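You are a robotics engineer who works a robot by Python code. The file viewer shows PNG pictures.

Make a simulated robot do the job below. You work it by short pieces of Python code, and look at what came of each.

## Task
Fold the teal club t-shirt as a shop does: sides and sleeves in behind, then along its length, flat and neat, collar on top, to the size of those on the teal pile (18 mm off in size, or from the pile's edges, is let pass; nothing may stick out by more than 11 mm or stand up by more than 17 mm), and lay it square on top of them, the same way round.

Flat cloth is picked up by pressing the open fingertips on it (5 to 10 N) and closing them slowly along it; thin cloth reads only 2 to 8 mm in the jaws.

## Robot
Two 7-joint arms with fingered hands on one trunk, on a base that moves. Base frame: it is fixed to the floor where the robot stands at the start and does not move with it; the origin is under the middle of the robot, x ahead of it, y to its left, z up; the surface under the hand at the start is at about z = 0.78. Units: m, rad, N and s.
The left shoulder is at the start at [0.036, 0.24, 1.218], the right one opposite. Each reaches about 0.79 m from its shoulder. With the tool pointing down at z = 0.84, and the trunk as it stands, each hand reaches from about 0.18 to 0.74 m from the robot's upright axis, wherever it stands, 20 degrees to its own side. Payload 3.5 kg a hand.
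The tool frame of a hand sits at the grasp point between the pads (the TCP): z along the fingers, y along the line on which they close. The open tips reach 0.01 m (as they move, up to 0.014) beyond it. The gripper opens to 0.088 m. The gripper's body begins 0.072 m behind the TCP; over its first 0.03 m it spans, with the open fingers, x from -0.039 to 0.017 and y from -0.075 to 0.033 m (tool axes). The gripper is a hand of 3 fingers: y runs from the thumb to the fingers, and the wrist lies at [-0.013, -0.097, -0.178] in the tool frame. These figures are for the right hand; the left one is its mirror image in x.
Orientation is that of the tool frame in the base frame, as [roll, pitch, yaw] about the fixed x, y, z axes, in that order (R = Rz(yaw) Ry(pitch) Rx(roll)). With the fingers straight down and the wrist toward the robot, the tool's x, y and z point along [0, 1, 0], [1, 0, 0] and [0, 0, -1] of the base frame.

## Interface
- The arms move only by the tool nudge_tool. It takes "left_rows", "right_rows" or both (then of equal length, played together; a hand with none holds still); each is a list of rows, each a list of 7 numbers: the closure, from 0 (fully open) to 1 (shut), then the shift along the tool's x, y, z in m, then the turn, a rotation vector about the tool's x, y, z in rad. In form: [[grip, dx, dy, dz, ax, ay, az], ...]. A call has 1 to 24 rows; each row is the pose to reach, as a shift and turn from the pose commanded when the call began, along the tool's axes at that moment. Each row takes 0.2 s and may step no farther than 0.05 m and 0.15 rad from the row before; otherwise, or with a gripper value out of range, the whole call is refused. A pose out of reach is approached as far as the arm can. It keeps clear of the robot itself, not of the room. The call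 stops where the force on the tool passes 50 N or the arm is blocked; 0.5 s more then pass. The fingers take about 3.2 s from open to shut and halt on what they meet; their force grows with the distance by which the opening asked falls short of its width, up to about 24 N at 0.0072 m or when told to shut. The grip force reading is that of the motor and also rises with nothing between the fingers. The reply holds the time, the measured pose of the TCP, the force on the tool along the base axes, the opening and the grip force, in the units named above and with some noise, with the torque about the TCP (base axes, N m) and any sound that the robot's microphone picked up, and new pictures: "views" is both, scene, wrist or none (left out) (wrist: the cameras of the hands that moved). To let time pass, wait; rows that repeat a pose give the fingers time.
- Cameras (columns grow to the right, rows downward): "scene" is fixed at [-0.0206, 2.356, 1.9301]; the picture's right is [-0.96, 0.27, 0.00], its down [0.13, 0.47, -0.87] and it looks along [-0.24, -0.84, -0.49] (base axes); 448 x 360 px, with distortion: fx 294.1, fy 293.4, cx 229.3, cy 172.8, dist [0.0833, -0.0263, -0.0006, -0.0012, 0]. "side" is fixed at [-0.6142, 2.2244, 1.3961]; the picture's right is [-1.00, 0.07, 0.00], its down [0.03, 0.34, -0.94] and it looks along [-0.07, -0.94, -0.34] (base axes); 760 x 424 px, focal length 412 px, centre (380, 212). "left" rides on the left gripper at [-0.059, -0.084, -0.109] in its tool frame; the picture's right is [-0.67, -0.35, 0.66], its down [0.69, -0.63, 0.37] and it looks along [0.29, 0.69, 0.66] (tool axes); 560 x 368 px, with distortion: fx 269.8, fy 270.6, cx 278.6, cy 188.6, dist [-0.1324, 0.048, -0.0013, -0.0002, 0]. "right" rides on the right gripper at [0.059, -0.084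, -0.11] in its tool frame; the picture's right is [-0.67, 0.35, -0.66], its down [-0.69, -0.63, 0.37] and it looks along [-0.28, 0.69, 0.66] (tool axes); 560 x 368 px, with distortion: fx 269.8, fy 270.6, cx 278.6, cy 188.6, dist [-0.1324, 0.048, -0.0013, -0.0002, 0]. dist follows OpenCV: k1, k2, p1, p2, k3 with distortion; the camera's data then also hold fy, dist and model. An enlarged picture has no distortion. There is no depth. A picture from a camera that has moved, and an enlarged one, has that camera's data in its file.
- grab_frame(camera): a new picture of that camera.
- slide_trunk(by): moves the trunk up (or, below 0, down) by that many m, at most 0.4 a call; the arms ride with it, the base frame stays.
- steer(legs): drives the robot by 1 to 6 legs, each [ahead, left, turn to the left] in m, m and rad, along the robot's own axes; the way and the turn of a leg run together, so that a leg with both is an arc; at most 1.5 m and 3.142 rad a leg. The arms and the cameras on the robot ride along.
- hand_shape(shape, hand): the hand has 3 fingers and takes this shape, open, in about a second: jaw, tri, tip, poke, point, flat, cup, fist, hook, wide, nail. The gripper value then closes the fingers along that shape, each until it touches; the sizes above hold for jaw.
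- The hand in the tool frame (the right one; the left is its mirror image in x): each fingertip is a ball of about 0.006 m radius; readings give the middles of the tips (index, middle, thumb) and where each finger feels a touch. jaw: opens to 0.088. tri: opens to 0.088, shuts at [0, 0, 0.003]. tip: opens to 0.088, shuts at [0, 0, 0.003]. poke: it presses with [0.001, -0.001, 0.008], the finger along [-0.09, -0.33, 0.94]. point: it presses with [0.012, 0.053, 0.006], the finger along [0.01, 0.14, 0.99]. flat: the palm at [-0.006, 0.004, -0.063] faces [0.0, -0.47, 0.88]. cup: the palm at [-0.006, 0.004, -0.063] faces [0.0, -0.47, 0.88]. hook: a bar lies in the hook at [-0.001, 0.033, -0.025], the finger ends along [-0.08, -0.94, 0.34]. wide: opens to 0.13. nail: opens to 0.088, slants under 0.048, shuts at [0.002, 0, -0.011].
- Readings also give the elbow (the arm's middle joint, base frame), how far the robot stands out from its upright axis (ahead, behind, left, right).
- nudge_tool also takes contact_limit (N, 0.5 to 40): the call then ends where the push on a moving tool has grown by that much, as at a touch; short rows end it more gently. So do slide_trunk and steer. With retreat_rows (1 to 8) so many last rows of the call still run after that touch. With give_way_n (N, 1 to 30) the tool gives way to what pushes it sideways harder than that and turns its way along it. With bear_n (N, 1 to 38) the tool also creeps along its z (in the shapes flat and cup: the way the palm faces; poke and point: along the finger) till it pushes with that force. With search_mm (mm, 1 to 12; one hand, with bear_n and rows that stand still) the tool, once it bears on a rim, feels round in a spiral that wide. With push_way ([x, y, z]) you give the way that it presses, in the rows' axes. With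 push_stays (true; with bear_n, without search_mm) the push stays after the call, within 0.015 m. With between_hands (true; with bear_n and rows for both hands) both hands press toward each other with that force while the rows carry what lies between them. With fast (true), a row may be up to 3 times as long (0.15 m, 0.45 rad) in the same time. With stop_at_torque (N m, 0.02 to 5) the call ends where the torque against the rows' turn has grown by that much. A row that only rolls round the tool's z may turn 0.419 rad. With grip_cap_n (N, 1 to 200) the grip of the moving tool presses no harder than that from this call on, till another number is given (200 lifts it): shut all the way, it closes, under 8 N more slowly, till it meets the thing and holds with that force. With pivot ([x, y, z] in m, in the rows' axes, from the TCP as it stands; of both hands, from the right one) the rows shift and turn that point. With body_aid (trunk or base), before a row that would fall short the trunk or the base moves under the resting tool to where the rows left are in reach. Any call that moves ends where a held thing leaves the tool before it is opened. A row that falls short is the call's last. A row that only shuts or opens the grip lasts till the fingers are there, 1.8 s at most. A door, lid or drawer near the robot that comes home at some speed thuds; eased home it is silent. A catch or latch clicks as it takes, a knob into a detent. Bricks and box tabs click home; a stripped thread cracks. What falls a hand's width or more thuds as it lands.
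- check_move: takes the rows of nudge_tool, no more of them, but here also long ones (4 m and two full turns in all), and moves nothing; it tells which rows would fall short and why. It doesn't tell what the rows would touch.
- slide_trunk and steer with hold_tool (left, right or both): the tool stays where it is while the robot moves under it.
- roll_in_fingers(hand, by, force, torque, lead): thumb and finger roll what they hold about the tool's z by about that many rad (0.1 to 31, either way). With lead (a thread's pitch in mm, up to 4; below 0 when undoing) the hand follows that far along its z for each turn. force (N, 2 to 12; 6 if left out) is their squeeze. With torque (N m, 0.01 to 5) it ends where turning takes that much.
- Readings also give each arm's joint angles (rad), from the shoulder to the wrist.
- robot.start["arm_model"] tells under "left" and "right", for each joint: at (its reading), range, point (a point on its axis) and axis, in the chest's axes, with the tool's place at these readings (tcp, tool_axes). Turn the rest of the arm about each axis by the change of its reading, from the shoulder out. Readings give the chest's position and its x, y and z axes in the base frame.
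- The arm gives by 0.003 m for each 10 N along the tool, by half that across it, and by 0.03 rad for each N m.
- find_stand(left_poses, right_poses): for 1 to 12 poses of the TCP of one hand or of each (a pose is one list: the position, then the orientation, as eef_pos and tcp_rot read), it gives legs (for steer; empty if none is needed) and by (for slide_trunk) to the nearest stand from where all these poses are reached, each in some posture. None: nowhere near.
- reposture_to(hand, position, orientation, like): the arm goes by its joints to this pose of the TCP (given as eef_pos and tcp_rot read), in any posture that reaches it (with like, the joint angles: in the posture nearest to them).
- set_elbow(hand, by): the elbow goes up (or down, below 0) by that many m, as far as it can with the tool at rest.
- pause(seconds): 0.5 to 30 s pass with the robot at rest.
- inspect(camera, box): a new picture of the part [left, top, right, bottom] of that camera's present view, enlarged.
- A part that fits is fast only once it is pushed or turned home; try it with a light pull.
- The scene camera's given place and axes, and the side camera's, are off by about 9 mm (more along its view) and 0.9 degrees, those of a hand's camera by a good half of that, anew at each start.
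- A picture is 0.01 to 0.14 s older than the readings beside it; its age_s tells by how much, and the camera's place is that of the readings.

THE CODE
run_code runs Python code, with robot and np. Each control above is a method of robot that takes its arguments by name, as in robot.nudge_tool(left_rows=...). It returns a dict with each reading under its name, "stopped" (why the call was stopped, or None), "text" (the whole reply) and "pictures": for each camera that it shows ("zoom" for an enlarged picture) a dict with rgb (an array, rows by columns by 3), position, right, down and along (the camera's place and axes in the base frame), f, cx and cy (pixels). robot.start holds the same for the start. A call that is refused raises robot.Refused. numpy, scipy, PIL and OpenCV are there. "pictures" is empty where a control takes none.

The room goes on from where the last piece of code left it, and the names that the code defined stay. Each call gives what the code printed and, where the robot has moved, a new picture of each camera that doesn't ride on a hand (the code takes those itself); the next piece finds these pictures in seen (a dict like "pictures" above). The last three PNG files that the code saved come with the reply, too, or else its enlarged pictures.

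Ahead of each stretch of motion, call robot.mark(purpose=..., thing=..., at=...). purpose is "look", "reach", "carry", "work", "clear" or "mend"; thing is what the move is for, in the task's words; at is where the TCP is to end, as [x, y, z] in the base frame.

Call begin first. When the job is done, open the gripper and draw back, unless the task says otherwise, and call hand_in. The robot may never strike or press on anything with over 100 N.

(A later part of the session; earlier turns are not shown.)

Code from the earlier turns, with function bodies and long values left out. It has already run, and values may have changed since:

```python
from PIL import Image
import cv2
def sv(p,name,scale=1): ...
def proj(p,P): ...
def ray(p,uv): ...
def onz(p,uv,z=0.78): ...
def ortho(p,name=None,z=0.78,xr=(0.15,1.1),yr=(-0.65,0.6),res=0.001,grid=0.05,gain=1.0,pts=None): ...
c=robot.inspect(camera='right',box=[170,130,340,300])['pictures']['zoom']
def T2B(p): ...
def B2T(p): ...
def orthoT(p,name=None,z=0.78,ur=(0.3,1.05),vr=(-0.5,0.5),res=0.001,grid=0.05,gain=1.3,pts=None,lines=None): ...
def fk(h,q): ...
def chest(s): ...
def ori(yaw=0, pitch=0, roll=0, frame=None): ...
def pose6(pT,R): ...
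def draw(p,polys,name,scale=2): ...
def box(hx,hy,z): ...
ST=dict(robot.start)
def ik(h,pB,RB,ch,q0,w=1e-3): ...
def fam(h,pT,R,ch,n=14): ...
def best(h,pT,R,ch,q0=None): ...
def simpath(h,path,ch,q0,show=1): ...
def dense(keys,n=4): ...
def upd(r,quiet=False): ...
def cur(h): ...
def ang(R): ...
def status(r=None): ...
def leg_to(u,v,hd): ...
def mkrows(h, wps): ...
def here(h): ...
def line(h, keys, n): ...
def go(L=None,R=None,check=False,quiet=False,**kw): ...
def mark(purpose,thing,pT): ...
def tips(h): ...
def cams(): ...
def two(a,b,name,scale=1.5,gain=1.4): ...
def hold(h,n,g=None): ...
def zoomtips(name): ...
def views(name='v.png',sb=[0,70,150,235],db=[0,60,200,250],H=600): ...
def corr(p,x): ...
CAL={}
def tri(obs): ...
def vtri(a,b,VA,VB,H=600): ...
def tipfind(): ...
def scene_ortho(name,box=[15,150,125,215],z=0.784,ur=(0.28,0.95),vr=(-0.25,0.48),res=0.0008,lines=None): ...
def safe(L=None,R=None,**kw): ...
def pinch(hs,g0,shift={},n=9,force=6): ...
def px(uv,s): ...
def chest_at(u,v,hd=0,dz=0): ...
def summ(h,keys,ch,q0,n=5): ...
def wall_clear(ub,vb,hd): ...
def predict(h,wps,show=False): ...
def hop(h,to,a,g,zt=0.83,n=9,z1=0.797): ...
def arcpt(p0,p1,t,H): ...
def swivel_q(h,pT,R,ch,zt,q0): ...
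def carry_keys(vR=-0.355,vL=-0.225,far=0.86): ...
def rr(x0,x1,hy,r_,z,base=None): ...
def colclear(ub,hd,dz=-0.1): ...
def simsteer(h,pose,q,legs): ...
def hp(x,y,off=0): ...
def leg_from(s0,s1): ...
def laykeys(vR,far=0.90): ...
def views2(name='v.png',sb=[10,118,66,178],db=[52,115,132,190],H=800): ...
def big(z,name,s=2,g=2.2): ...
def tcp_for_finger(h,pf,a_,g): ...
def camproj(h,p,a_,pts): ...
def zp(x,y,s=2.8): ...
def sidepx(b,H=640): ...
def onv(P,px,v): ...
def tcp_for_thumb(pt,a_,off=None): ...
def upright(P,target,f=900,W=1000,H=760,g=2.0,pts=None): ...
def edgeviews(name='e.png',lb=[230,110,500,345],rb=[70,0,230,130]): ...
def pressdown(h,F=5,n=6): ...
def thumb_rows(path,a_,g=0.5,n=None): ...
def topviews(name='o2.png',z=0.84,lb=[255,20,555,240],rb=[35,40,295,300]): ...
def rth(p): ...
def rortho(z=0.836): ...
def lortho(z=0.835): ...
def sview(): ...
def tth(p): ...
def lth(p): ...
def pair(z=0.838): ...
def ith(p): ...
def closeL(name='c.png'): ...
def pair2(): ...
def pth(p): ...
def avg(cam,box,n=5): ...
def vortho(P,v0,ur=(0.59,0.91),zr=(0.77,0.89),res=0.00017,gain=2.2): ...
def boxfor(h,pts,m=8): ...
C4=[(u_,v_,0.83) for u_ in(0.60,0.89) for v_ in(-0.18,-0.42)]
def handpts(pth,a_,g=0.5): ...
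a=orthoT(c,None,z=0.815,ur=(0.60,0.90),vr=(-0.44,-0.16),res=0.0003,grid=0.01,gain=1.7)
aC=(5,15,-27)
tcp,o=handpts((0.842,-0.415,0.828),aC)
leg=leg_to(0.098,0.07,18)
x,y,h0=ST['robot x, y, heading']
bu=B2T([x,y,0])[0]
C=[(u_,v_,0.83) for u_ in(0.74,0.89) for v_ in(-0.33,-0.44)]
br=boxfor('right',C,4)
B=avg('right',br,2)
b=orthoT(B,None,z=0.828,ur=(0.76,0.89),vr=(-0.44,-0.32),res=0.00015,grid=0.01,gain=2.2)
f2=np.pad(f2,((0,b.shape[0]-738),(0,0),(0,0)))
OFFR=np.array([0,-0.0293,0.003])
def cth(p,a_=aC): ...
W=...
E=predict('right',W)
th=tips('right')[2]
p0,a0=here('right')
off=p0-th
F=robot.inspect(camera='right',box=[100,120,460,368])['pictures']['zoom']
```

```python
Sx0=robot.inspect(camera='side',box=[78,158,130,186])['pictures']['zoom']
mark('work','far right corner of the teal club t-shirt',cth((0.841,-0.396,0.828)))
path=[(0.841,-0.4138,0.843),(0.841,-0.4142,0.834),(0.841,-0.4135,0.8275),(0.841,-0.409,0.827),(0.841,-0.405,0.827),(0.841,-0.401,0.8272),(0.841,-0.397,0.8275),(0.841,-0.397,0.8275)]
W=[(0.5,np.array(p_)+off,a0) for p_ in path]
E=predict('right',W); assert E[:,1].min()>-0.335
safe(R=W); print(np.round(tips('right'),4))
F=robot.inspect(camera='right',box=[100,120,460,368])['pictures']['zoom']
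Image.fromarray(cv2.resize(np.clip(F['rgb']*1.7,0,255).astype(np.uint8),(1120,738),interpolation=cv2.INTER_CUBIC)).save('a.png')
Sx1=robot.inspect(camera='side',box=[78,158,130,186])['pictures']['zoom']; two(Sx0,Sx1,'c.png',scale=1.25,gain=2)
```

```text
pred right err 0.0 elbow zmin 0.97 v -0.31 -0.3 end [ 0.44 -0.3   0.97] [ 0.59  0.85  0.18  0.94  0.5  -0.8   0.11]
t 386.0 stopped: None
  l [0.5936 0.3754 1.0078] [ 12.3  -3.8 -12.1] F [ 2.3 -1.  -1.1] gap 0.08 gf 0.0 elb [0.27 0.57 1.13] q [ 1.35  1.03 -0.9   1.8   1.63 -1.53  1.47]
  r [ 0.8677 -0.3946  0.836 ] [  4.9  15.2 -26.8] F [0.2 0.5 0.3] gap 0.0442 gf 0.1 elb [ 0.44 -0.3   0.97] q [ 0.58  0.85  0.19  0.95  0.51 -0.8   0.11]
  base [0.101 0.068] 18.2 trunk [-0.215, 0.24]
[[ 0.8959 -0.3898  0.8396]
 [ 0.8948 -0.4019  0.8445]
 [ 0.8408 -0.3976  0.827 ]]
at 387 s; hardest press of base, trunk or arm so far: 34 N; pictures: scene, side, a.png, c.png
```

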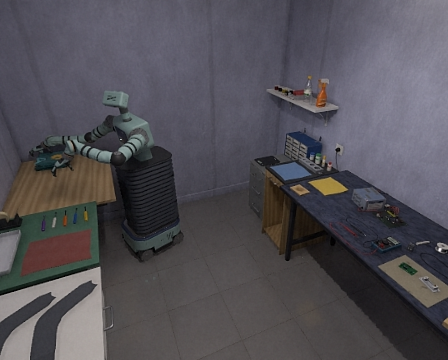

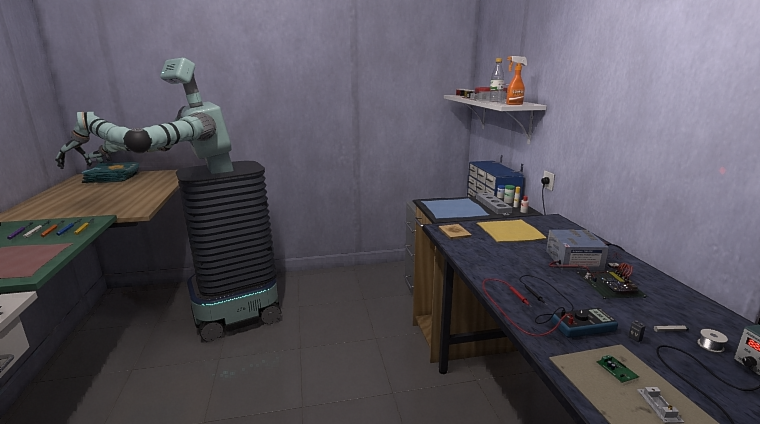

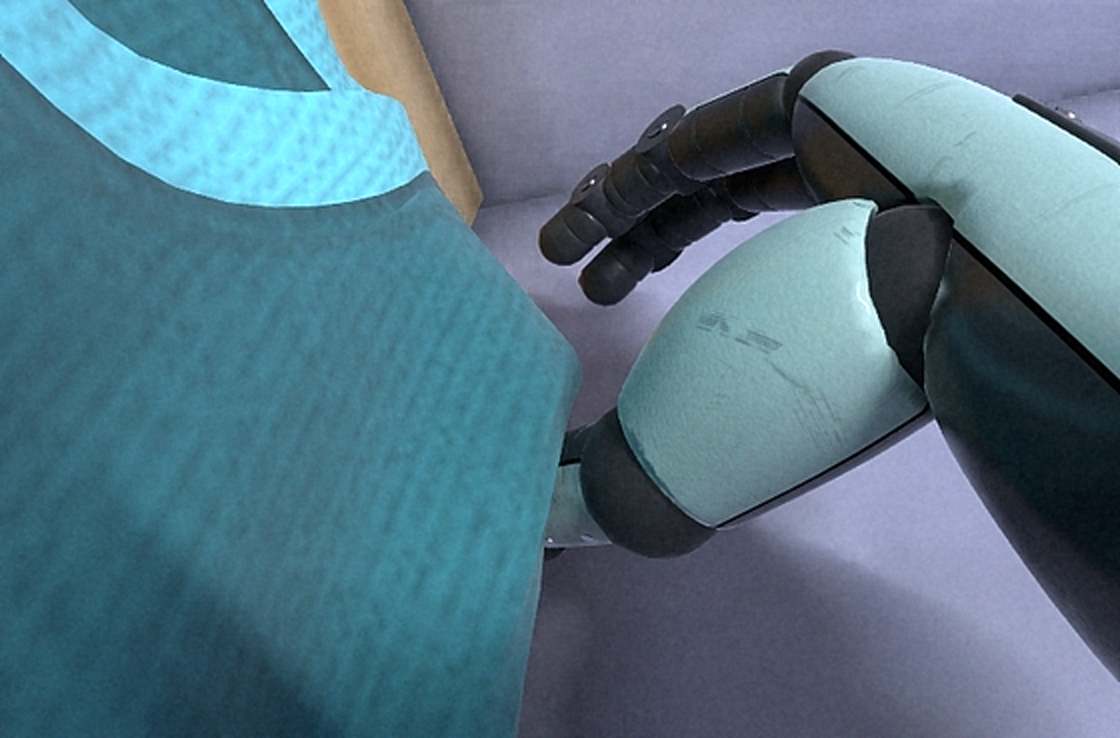

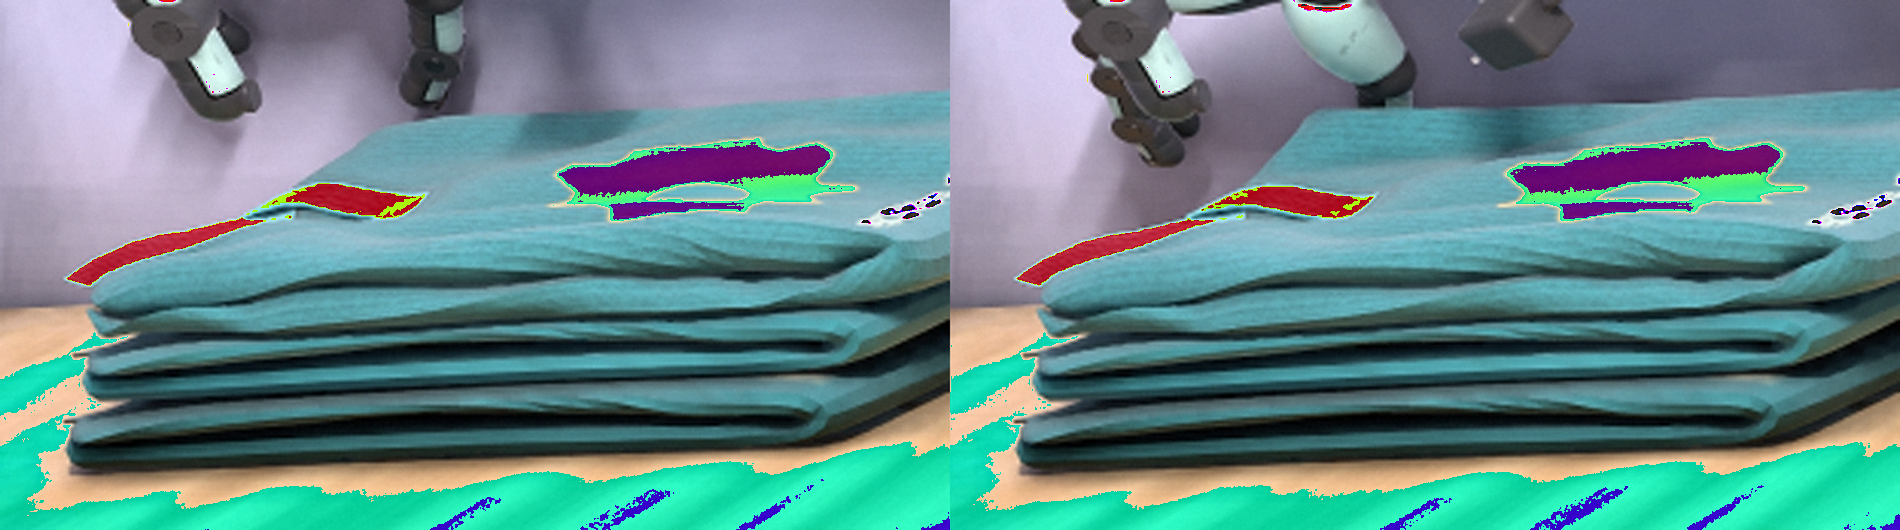

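```python
th=tips('right')[2]; p0,a0=here('right'); off=p0-th
path=[(0.841,-0.395,0.828),(0.841,-0.393,0.829),(0.841,-0.393,0.829),(0.841,-0.393,0.829),(0.841,-0.400,0.829),(0.841,-0.408,0.831),(0.841,-0.411,0.842),(0.841,-0.410,0.860)]
W=[(0.5,np.array(p_)+off,a0) for p_ in path]
safe(R=W,quiet=True)
LOOK=((0.85,-0.385,1.0),(5,8,-16))
mark('clear','teal club t-shirt',LOOK[0])
W=line('right',[(0.5,cth((0.84,-0.395,0.91),(5,13,-24)),(5,13,-24)),(0.5,)+LOOK],6)
E=predict('right',W); print(E[:,1].round(3))
R_=ori(*LOOK[1]); print('cam',(np.array(LOOK[0])+B2T(R_@np.array([0.059,-0.084,-0.11]))).round(3),'wrist',(np.array(LOOK[0])+B2T(R_@np.array([-0.013,-0.097,-0.178]))).round(3))
assert E[:,1].min()>-0.34
safe(R=W)
def corner(name='a.png'):
    C=[(u_,v_,0.83) for u_ in(0.78,0.89) for v_ in(-0.33,-0.44)]
    br=boxfor('right',C,4); B=avg('right',br,2); print(br,B2T(B['position']).round(3))
    b=orthoT(B,None,z=0.828,ur=(0.76,0.89),vr=(-0.44,-0.32),res=0.00015,grid=0.01,gain=2.2); return b
b2=corner(); Image.fromarray(np.concatenate([b,b2],1)).save('a.png')
Sx2=robot.inspect(camera='side',box=[78,158,130,186])['pictures']['zoom']; two(Sx0,Sx2,'c.png',scale=1.25,gain=2.0)
```

```text
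pred right err 0.0 elbow zmin 0.99 v -0.32 -0.31 end [ 0.47 -0.32  1.04] [ 0.77  1.04  0.31  1.09  1.   -1.49  0.16]
[-0.309 -0.31  -0.311 -0.313 -0.314 -0.316]
cam [ 0.747 -0.307  1.077] wrist [ 0.727 -0.359  1.159]
t 392.6 stopped: None
  l [0.5938 0.3753 1.0076] [ 12.3  -3.9 -12.1] F [ 2.6 -1.6 -1.3] gap 0.08 gf 0.0 elb [0.27 0.57 1.13] q [ 1.35  1.03 -0.9   1.8   1.63 -1.53  1.47]
  r [ 0.8496 -0.385   0.9997] [  5.    7.7 -16. ] F [ 0.6  0.9 -0.8] gap 0.0442 gf 0.0 elb [ 0.47 -0.32  1.04] q [ 0.77  1.04  0.32  1.09  1.   -1.5   0.16]
  base [0.101 0.068] 18.2 trunk [-0.215, 0.24]
[0, 189, 175, 368] [ 0.747 -0.307  1.077]
at 393 s; hardest press of base, trunk or arm so far: 34 N; pictures: scene, side, a.png, c.png
```

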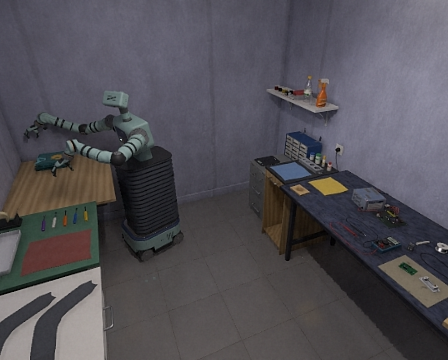

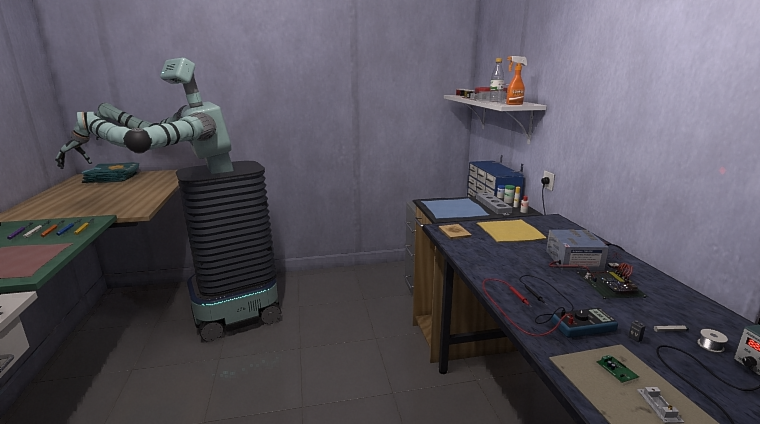

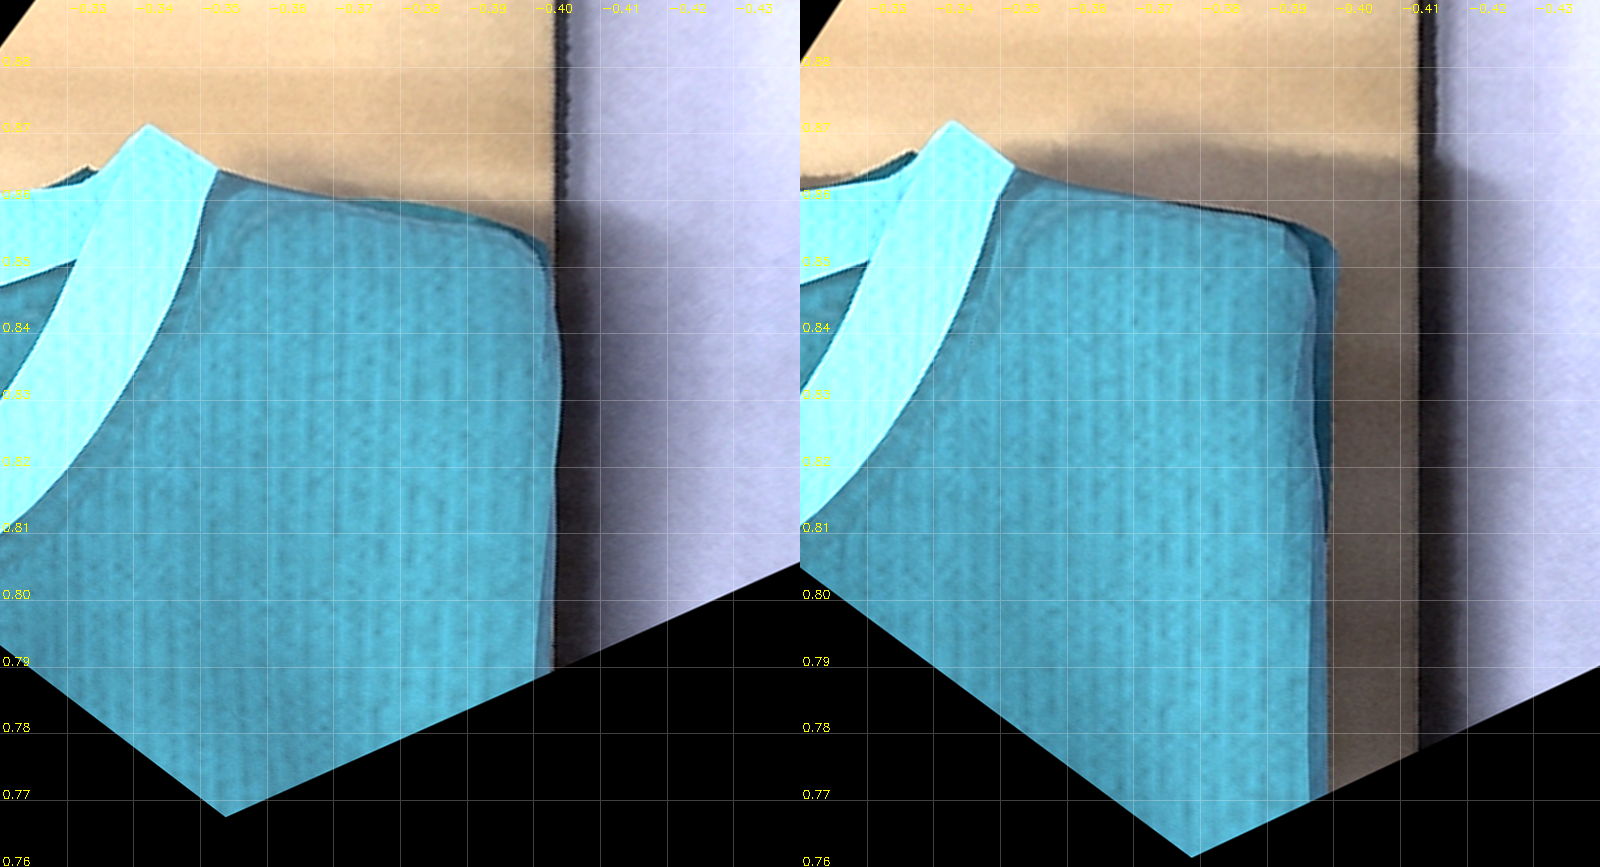

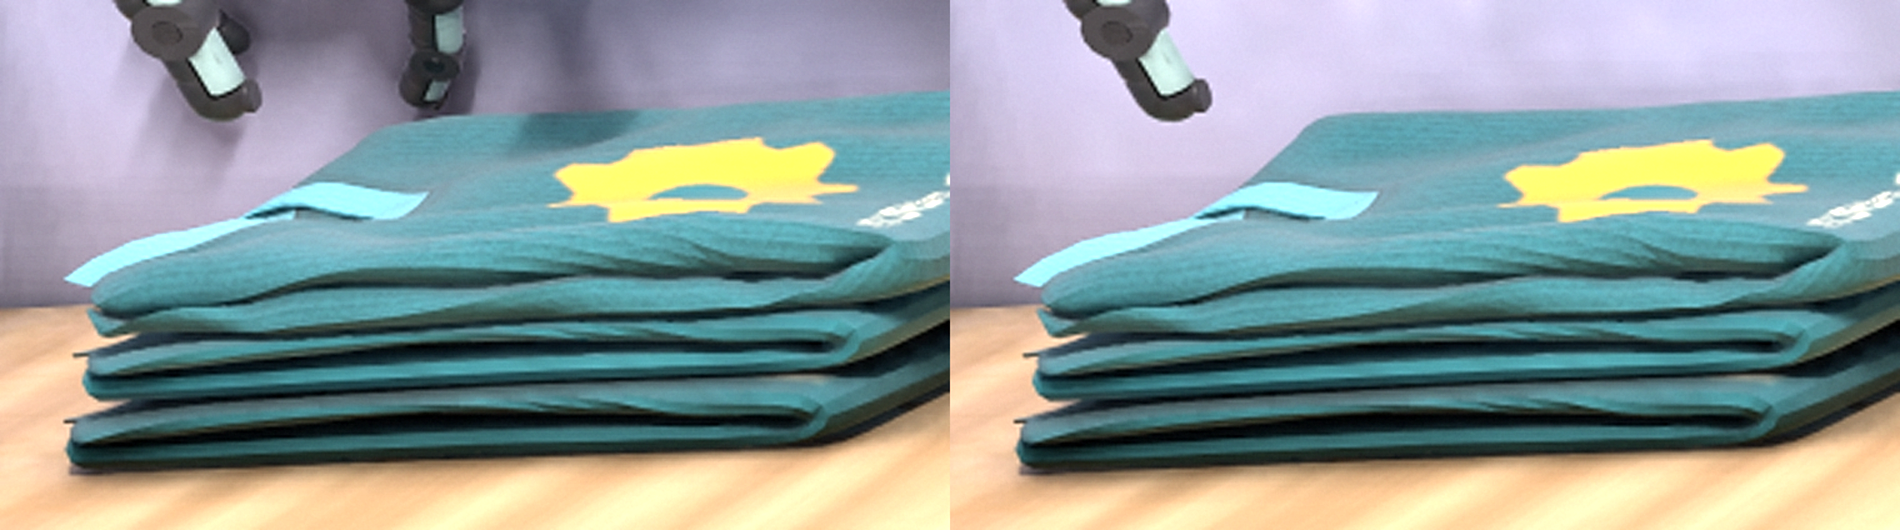

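```python
mark('work','far right corner of the teal club t-shirt',cth((0.843,-0.382,0.832)))
W=line('right',[(0.5,cth((0.84,-0.398,0.90),(5,13,-24)),(5,13,-24)),(0.5,cth((0.843,-0.410,0.858)),aC),(0.5,cth((0.843,-0.4115,0.838)),aC)],8)
E=predict('right',W); assert E[:,1].min()>-0.335
safe(R=W,quiet=True)
th=tips('right')[2]; p0,a0=here('right'); off=p0-th; print(th.round(4))
path=[(0.843,-0.4105,0.8295),(0.843,-0.405,0.8283),(0.843,-0.400,0.8283),(0.843,-0.395,0.829),(0.843,-0.391,0.830),(0.843,-0.387,0.831),(0.843,-0.384,0.8315),(0.843,-0.381,0.8315),(0.843,-0.381,0.8315)]
W=[(0.5,np.array(p_)+off,a0) for p_ in path]
safe(R=W); print(np.round(tips('right'),4))
F=robot.inspect(camera='right',box=[100,120,460,368])['pictures']['zoom']
Image.fromarray(cv2.resize(np.clip(F['rgb']*1.7,0,255).astype(np.uint8),(1120,738),interpolation=cv2.INTER_CUBIC)).save('a.png')
Sx3=robot.inspect(camera='side',box=[78,158,130,186])['pictures']['zoom']; two(Sx2,Sx3,'c.png',scale=1.25,gain=2.0)
```

```text
pred right err 0.0 elbow zmin 0.98 v -0.32 -0.3 end [ 0.45 -0.3   0.98] [ 0.61  0.88  0.18  0.91  0.55 -0.79  0.06]
[ 0.8446 -0.4121  0.8387]
t 397.5 stopped: None
  l [0.5936 0.3755 1.0078] [ 12.3  -3.8 -12.1] F [ 2.9 -0.7 -1.2] gap 0.08 gf 0.0 elb [0.27 0.57 1.13] q [ 1.35  1.03 -0.9   1.8   1.63 -1.53  1.47]
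  r [ 0.8698 -0.3773  0.8412] [  5.   14.9 -27.1] F [2.  0.5 0.9] gap 0.0442 gf 0.0 elb [ 0.44 -0.29  0.97] q [ 0.59  0.83  0.19  1.    0.48 -0.86  0.16]
  base [0.101 0.068] 18.2 trunk [-0.215, 0.24]
[[ 0.8981 -0.3725  0.8447]
 [ 0.897  -0.3845  0.8496]
 [ 0.8429 -0.3811  0.8322]]
at 398 s; hardest press of base, trunk or arm so far: 34 N; pictures: scene, side, a.png, c.png
```

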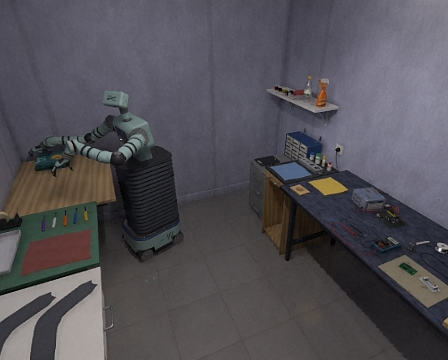

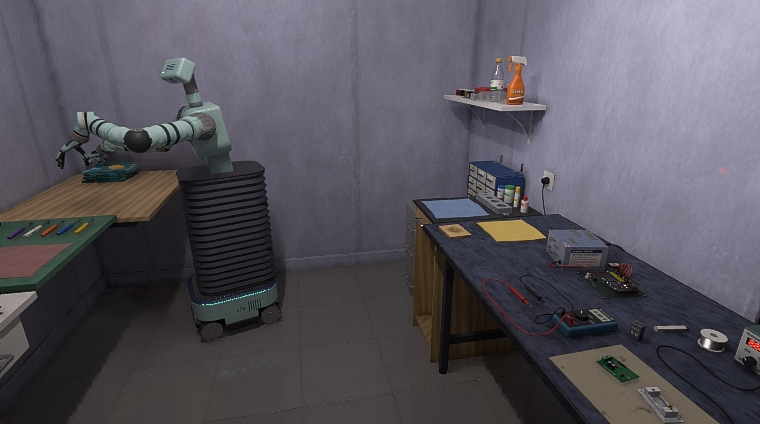

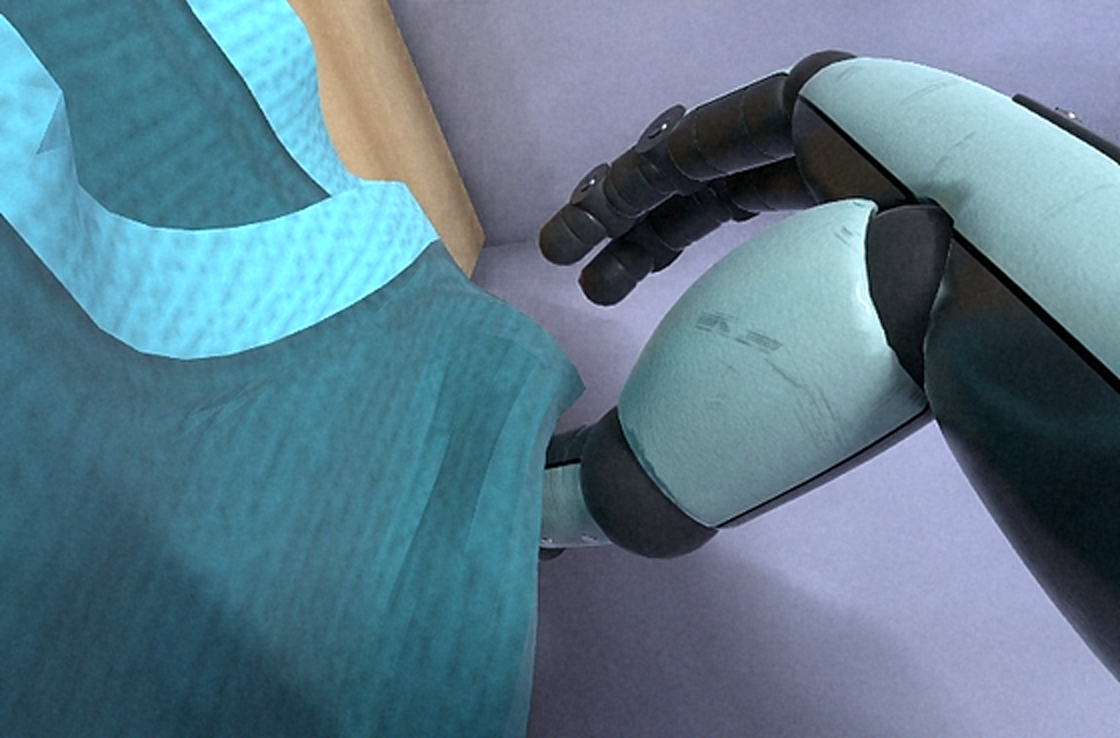

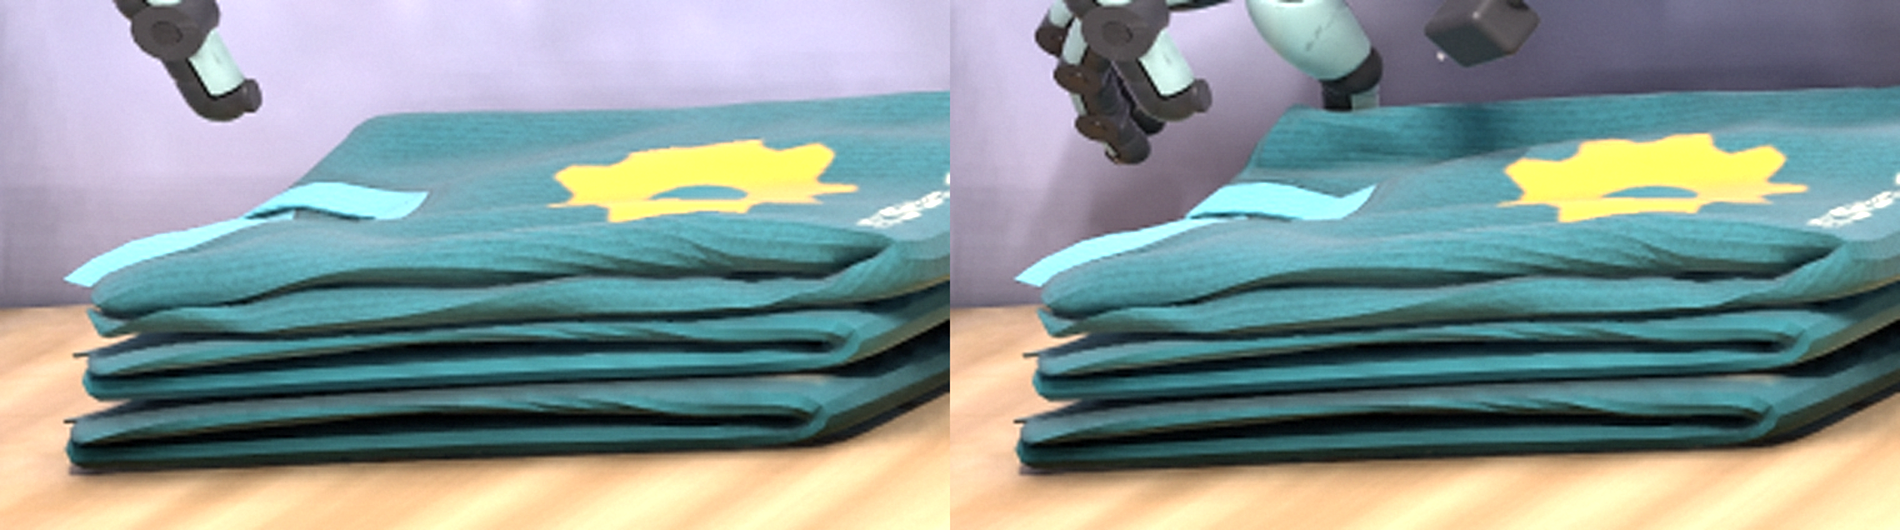

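```python
th=tips('right')[2]; p0,a0=here('right'); off=p0-th
path=[(0.843,-0.383,0.835),(0.843,-0.389,0.838),(0.843,-0.397,0.843),(0.843,-0.403,0.855)]
W=[(0.5,np.array(p_)+off,a0) for p_ in path]
mark('clear','teal club t-shirt',LOOK[0])
safe(R=W,quiet=True)
W=line('right',[(0.5,cth((0.84,-0.395,0.91),(5,13,-24)),(5,13,-24)),(0.5,)+LOOK],6)
E=predict('right',W); assert E[:,1].min()>-0.34
safe(R=W)
b3=corner(); Image.fromarray(np.concatenate([b2,b3],1)).save('a.png')
Sx4=robot.inspect(camera='side',box=[78,158,146,186])['pictures']['zoom']
Image.fromarray(vortho(corr(Sx4,CAL['side']),-0.375)).save('b.png')
```

```text
pred right err 0.0 elbow zmin 0.99 v -0.32 -0.31 end [ 0.47 -0.32  1.04] [ 0.78  1.03  0.32  1.08  0.99 -1.49  0.16]
t 401.2 stopped: None
  l [0.5936 0.3756 1.0077] [ 12.3  -3.8 -12.1] F [ 3.  -0.6 -1.3] gap 0.08 gf 0.1 elb [0.27 0.57 1.13] q [ 1.35  1.03 -0.9   1.8   1.63 -1.53  1.47]
  r [ 0.8494 -0.3848  1.    ] [  5.1   8.2 -16.1] F [0.8 0.1 0.1] gap 0.0445 gf 0.0 elb [ 0.46 -0.32  1.04] q [ 0.76  1.03  0.33  1.1   1.   -1.49  0.16]
  base [0.101 0.068] 18.2 trunk [-0.215, 0.24]
[0, 190, 174, 368] [ 0.746 -0.308  1.076]
at 402 s; hardest press of base, trunk or arm so far: 34 N; pictures: scene, side, a.png, b.png
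```

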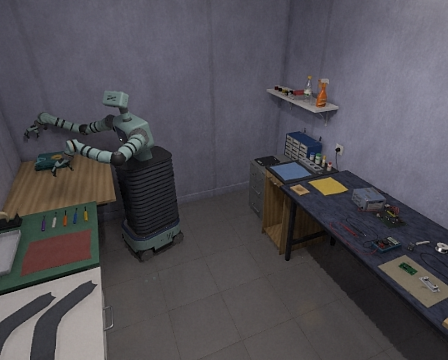

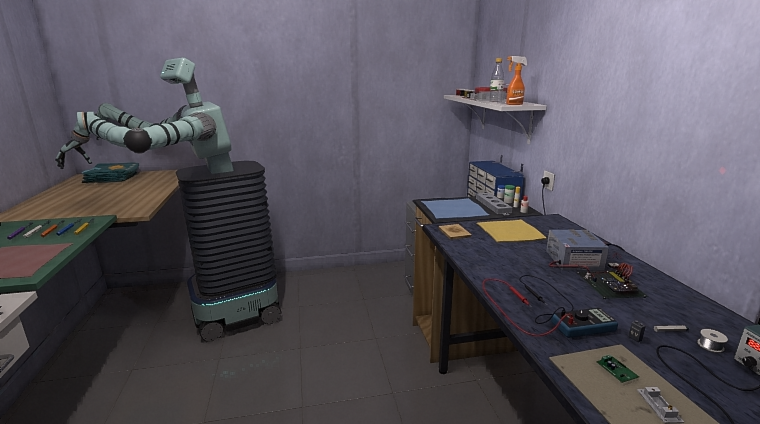

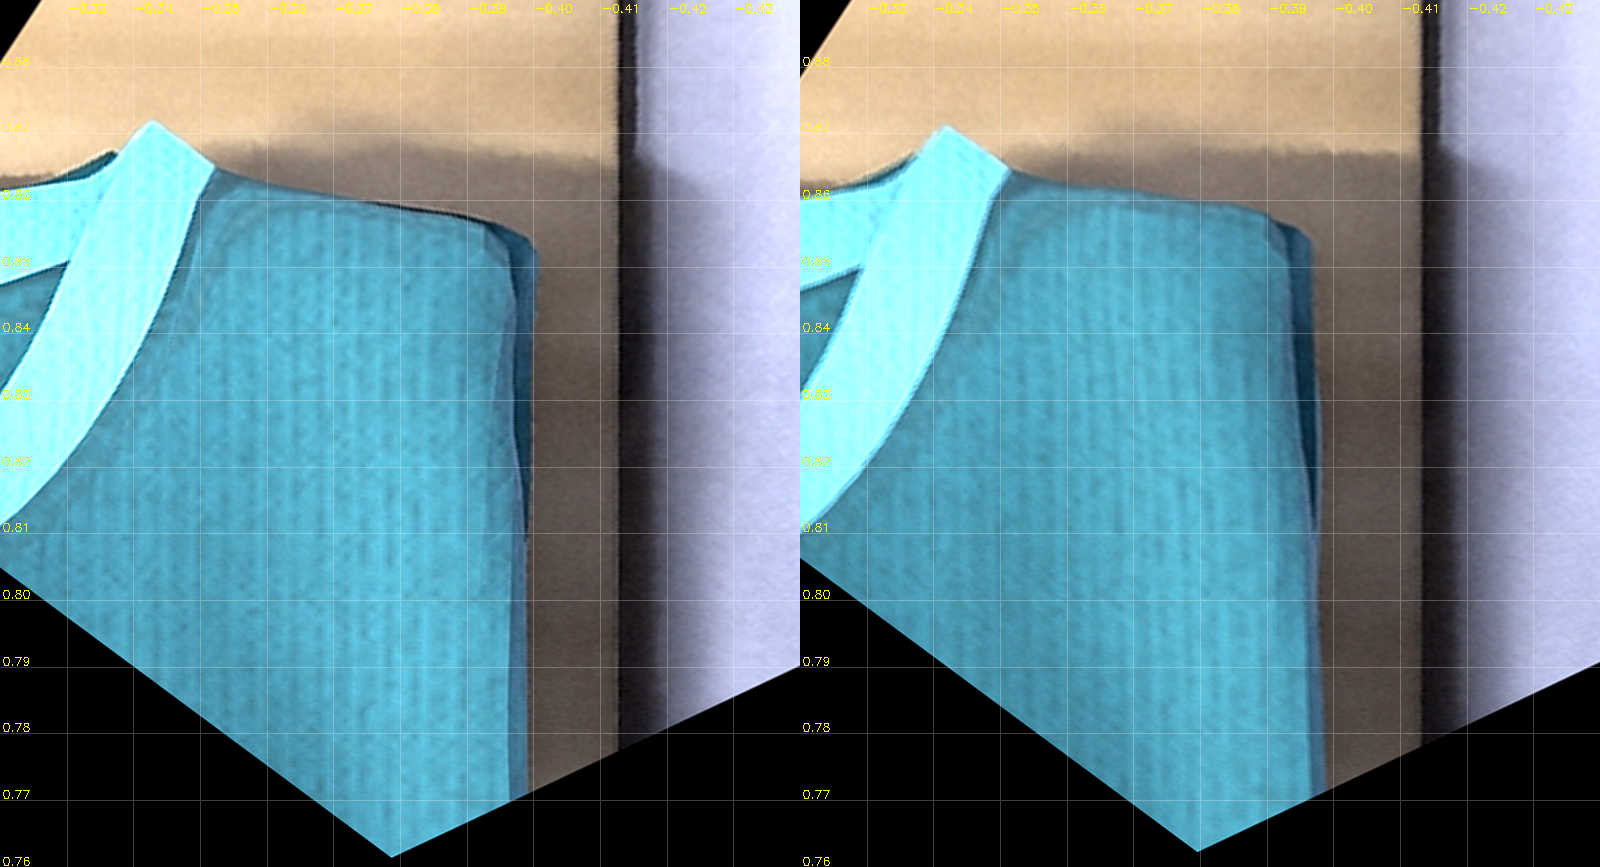

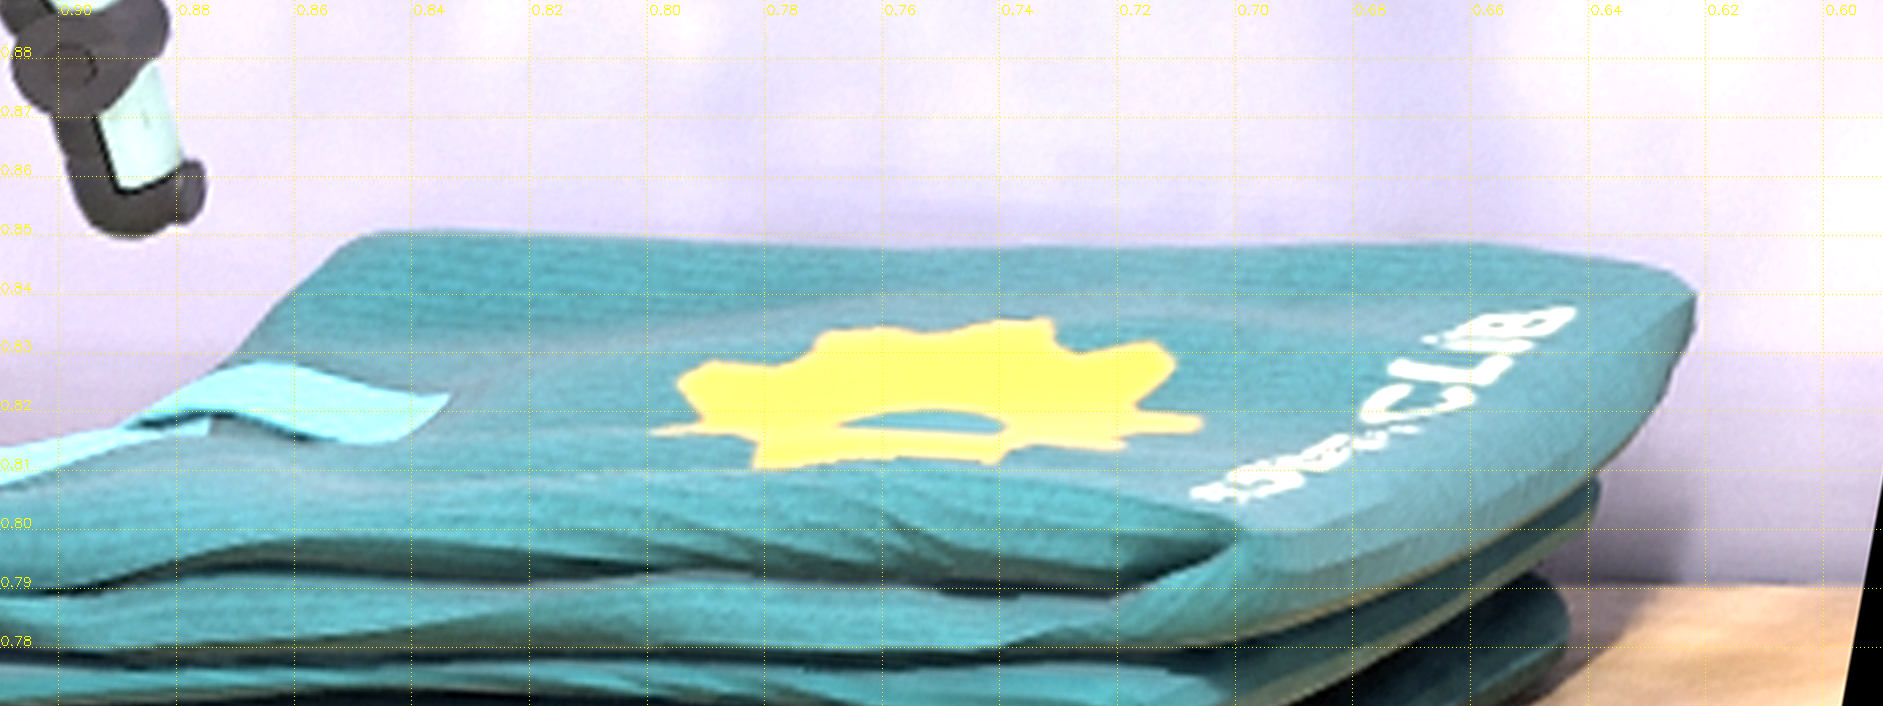

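```python
END=((0.62,-0.13,1.08),(-5,3,-10))
W=line('right',[(0.3,(0.81,-0.29,1.03),(4,7,-14)),(0.1,(0.72,-0.17,1.06),(0,5,-12)),(0.0,)+END],12)
E=predict('right',W); print(E.round(2))
assert E[:,1].min()>-0.325 and E[:,2].min()>0.92
mark('clear','teal club t-shirt on the pile',END[0])
safe(R=W)
br=boxfor('right',C4); print(br)
B=avg('right',br,3); print(B2T(B['position']))
a=orthoT(c,None,z=0.815,ur=(0.60,0.90),vr=(-0.44,-0.16),res=0.0003,grid=0.01,gain=1.7)
b=orthoT(B,None,z=0.836,ur=(0.60,0.90),vr=(-0.44,-0.16),res=0.0003,grid=0.01,gain=2.0)
Image.fromarray(np.concatenate([a,b],1)).save('a.png')
VA,VB=views2(H=640,sb=[30,143,78,178],db=[76,150,152,188])
```

```text
pred right err 0.0 elbow zmin 1.0 v -0.36 -0.27 end [ 0.45 -0.36  1.14] [ 0.91  1.42 -0.24  2.28  2.11 -2.55  2.19]
[[ 0.47 -0.31  1.03]
 [ 0.47 -0.31  1.02]
 [ 0.47 -0.3   1.02]
 [ 0.47 -0.3   1.01]
 [ 0.47 -0.29  1.01]
 [ 0.47 -0.28  1.  ]
 [ 0.48 -0.27  1.  ]
 [ 0.48 -0.28  1.01]
 [ 0.47 -0.3   1.03]
 [ 0.47 -0.33  1.07]
 [ 0.46 -0.35  1.1 ]
 [ 0.45 -0.36  1.14]]
Traceback (most recent call last):
  File "code195", line 4, in <module>
    assert E[:,1].min()>-0.325 and E[:,2].min()>0.92
           ^^^^^^^^^^^^^^^^^^^^^^^^^^^^^^^^^^^^^^^^^
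AssertionError
at 402 s; hardest press of base, trunk or arm so far: 34 N; pictures: none, as the robot has not moved
```

```python
K=[(0.62,-0.19,0.83),(0.86,-0.19,0.83),(0.86,-0.40,0.83),(0.62,-0.40,0.83),(0.75,-0.19,0.83)]
for END in [((0.72,-0.22,1.10),(8,-8,-8)),((0.72,-0.18,1.08),(8,-8,-10)),((0.70,-0.12,1.06),(5,-3,-12)),((0.72,-0.15,1.08),(0,-8,-12)),((0.74,-0.20,1.10),(0,-12,-12))]:
    W=line('right',[(0.3,(0.81,-0.29,1.03),(4,4,-14)),(0.0,)+END],10)
    E=predict('right',W); print('   ',END,camproj('right',END[0],END[1],K))
```

```text
pred right err 0.0 elbow zmin 1.02 v -0.33 -0.29 end [ 0.47 -0.33  1.09] [ 0.89  1.21  0.07  1.66  1.97 -2.52  1.3 ]
    ((0.72, -0.22, 1.1), (8, -8, -8)) (array([ 0.64, -0.16,  1.21]), [(38, 289), (194, 172), (264, 270), (162, 403), (137, 215)])
  pred right err 0.0 elbow zmin 1.02 v -0.31 -0.28 end [ 0.48 -0.31  1.08] [ 0.92  1.14 -0.02  1.73  1.93 -2.55  1.41]
    ((0.72, -0.18, 1.08), (8, -8, -10)) (array([ 0.64, -0.11,  1.19]), [(59, 313), (211, 187), (277, 284), (179, 422), (155, 233)])
  pred right err 0.0 elbow zmin 1.02 v -0.31 -0.27 end [ 0.49 -0.3   1.07] [ 0.93  1.08 -0.16  1.93  1.88 -2.6   1.7 ]
    ((0.7, -0.12, 1.06), (5, -3, -12)) (array([ 0.61, -0.05,  1.16]), [(106, 354), (230, 211), (291, 297), (219, 441), (185, 263)])
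  pred right err 0.0 elbow zmin 1.02 v -0.31 -0.27 end [ 0.5 -0.3  1.1] [ 1.04  1.15 -0.22  1.74  1.98 -2.64  1.7 ]
    ((0.72, -0.15, 1.08), (0, -8, -12)) (array([ 0.65, -0.07,  1.19]), [(87, 330), (213, 188), (282, 271), (208, 406), (165, 241)])
  pred right err 0.0 elbow zmin 1.02 v -0.31 -0.28 end [ 0.5  -0.3   1.11] [ 1.08  1.17 -0.16  1.53  1.99 -2.66  1.5 ]
    ((0.74, -0.2, 1.1), (0, -12, -12)) (array([ 0.68, -0.12,  1.21]), [(44, 300), (189, 164), (263, 255), (174, 385), (133, 216)])
at 402 s; hardest press of base, trunk or arm so far: 34 N; pictures: none, as the robot has not moved
```

```python
END=((0.72,-0.17,1.07),(8,-6,-10))
W=line('right',[(0.3,(0.81,-0.29,1.03),(5,4,-14)),(0.0,)+END],10)
E=predict('right',W)
assert E[:,1].min()>-0.325 and E[:,2].min()>0.92
mark('clear','teal club t-shirt on the pile',END[0])
safe(R=W)
br=boxfor('right',C4); print(br)
B=avg('right',br,3); print(B2T(B['position']))
a=orthoT(c,None,z=0.815,ur=(0.60,0.90),vr=(-0.44,-0.16),res=0.0003,grid=0.01,gain=1.7)
b=orthoT(B,None,z=0.836,ur=(0.60,0.90),vr=(-0.44,-0.16),res=0.0003,grid=0.01,gain=2.0)
Image.fromarray(np.concatenate([a,b],1)).save('a.png')
VA,VB=views2(H=640,sb=[30,143,78,178],db=[76,150,152,188])
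```

```text
pred right err 0.0 elbow zmin 1.02 v -0.31 -0.29 end [ 0.48 -0.31  1.07] [ 0.88  1.1  -0.    1.78  1.86 -2.53  1.4 ]
t 404.4 stopped: None
  l [0.5932 0.376  1.0075] [ 12.3  -3.9 -12.1] F [ 0.1  0.4 -0.5] gap 0.08 gf 0.0 elb [0.27 0.57 1.13] q [ 1.35  1.03 -0.9   1.8   1.63 -1.53  1.47]
  r [ 0.7203 -0.169   1.0697] [  7.7  -5.9 -10.2] F [0.3 0.3 1. ] gap 0.0878 gf 0.1 elb [ 0.48 -0.32  1.08] q [ 0.88  1.16 -0.05  1.78  1.85 -2.44  1.38]
  base [0.101 0.068] 18.2 trunk [-0.215, 0.24]
[22, 172, 300, 368]
[ 0.63751642 -0.10286041  1.1754    ]
(640, 1948, 3) (358, 448, 3) (424, 760, 3)
at 406 s; hardest press of base, trunk or arm so far: 34 N; pictures: scene, side, a.png, v.png
```

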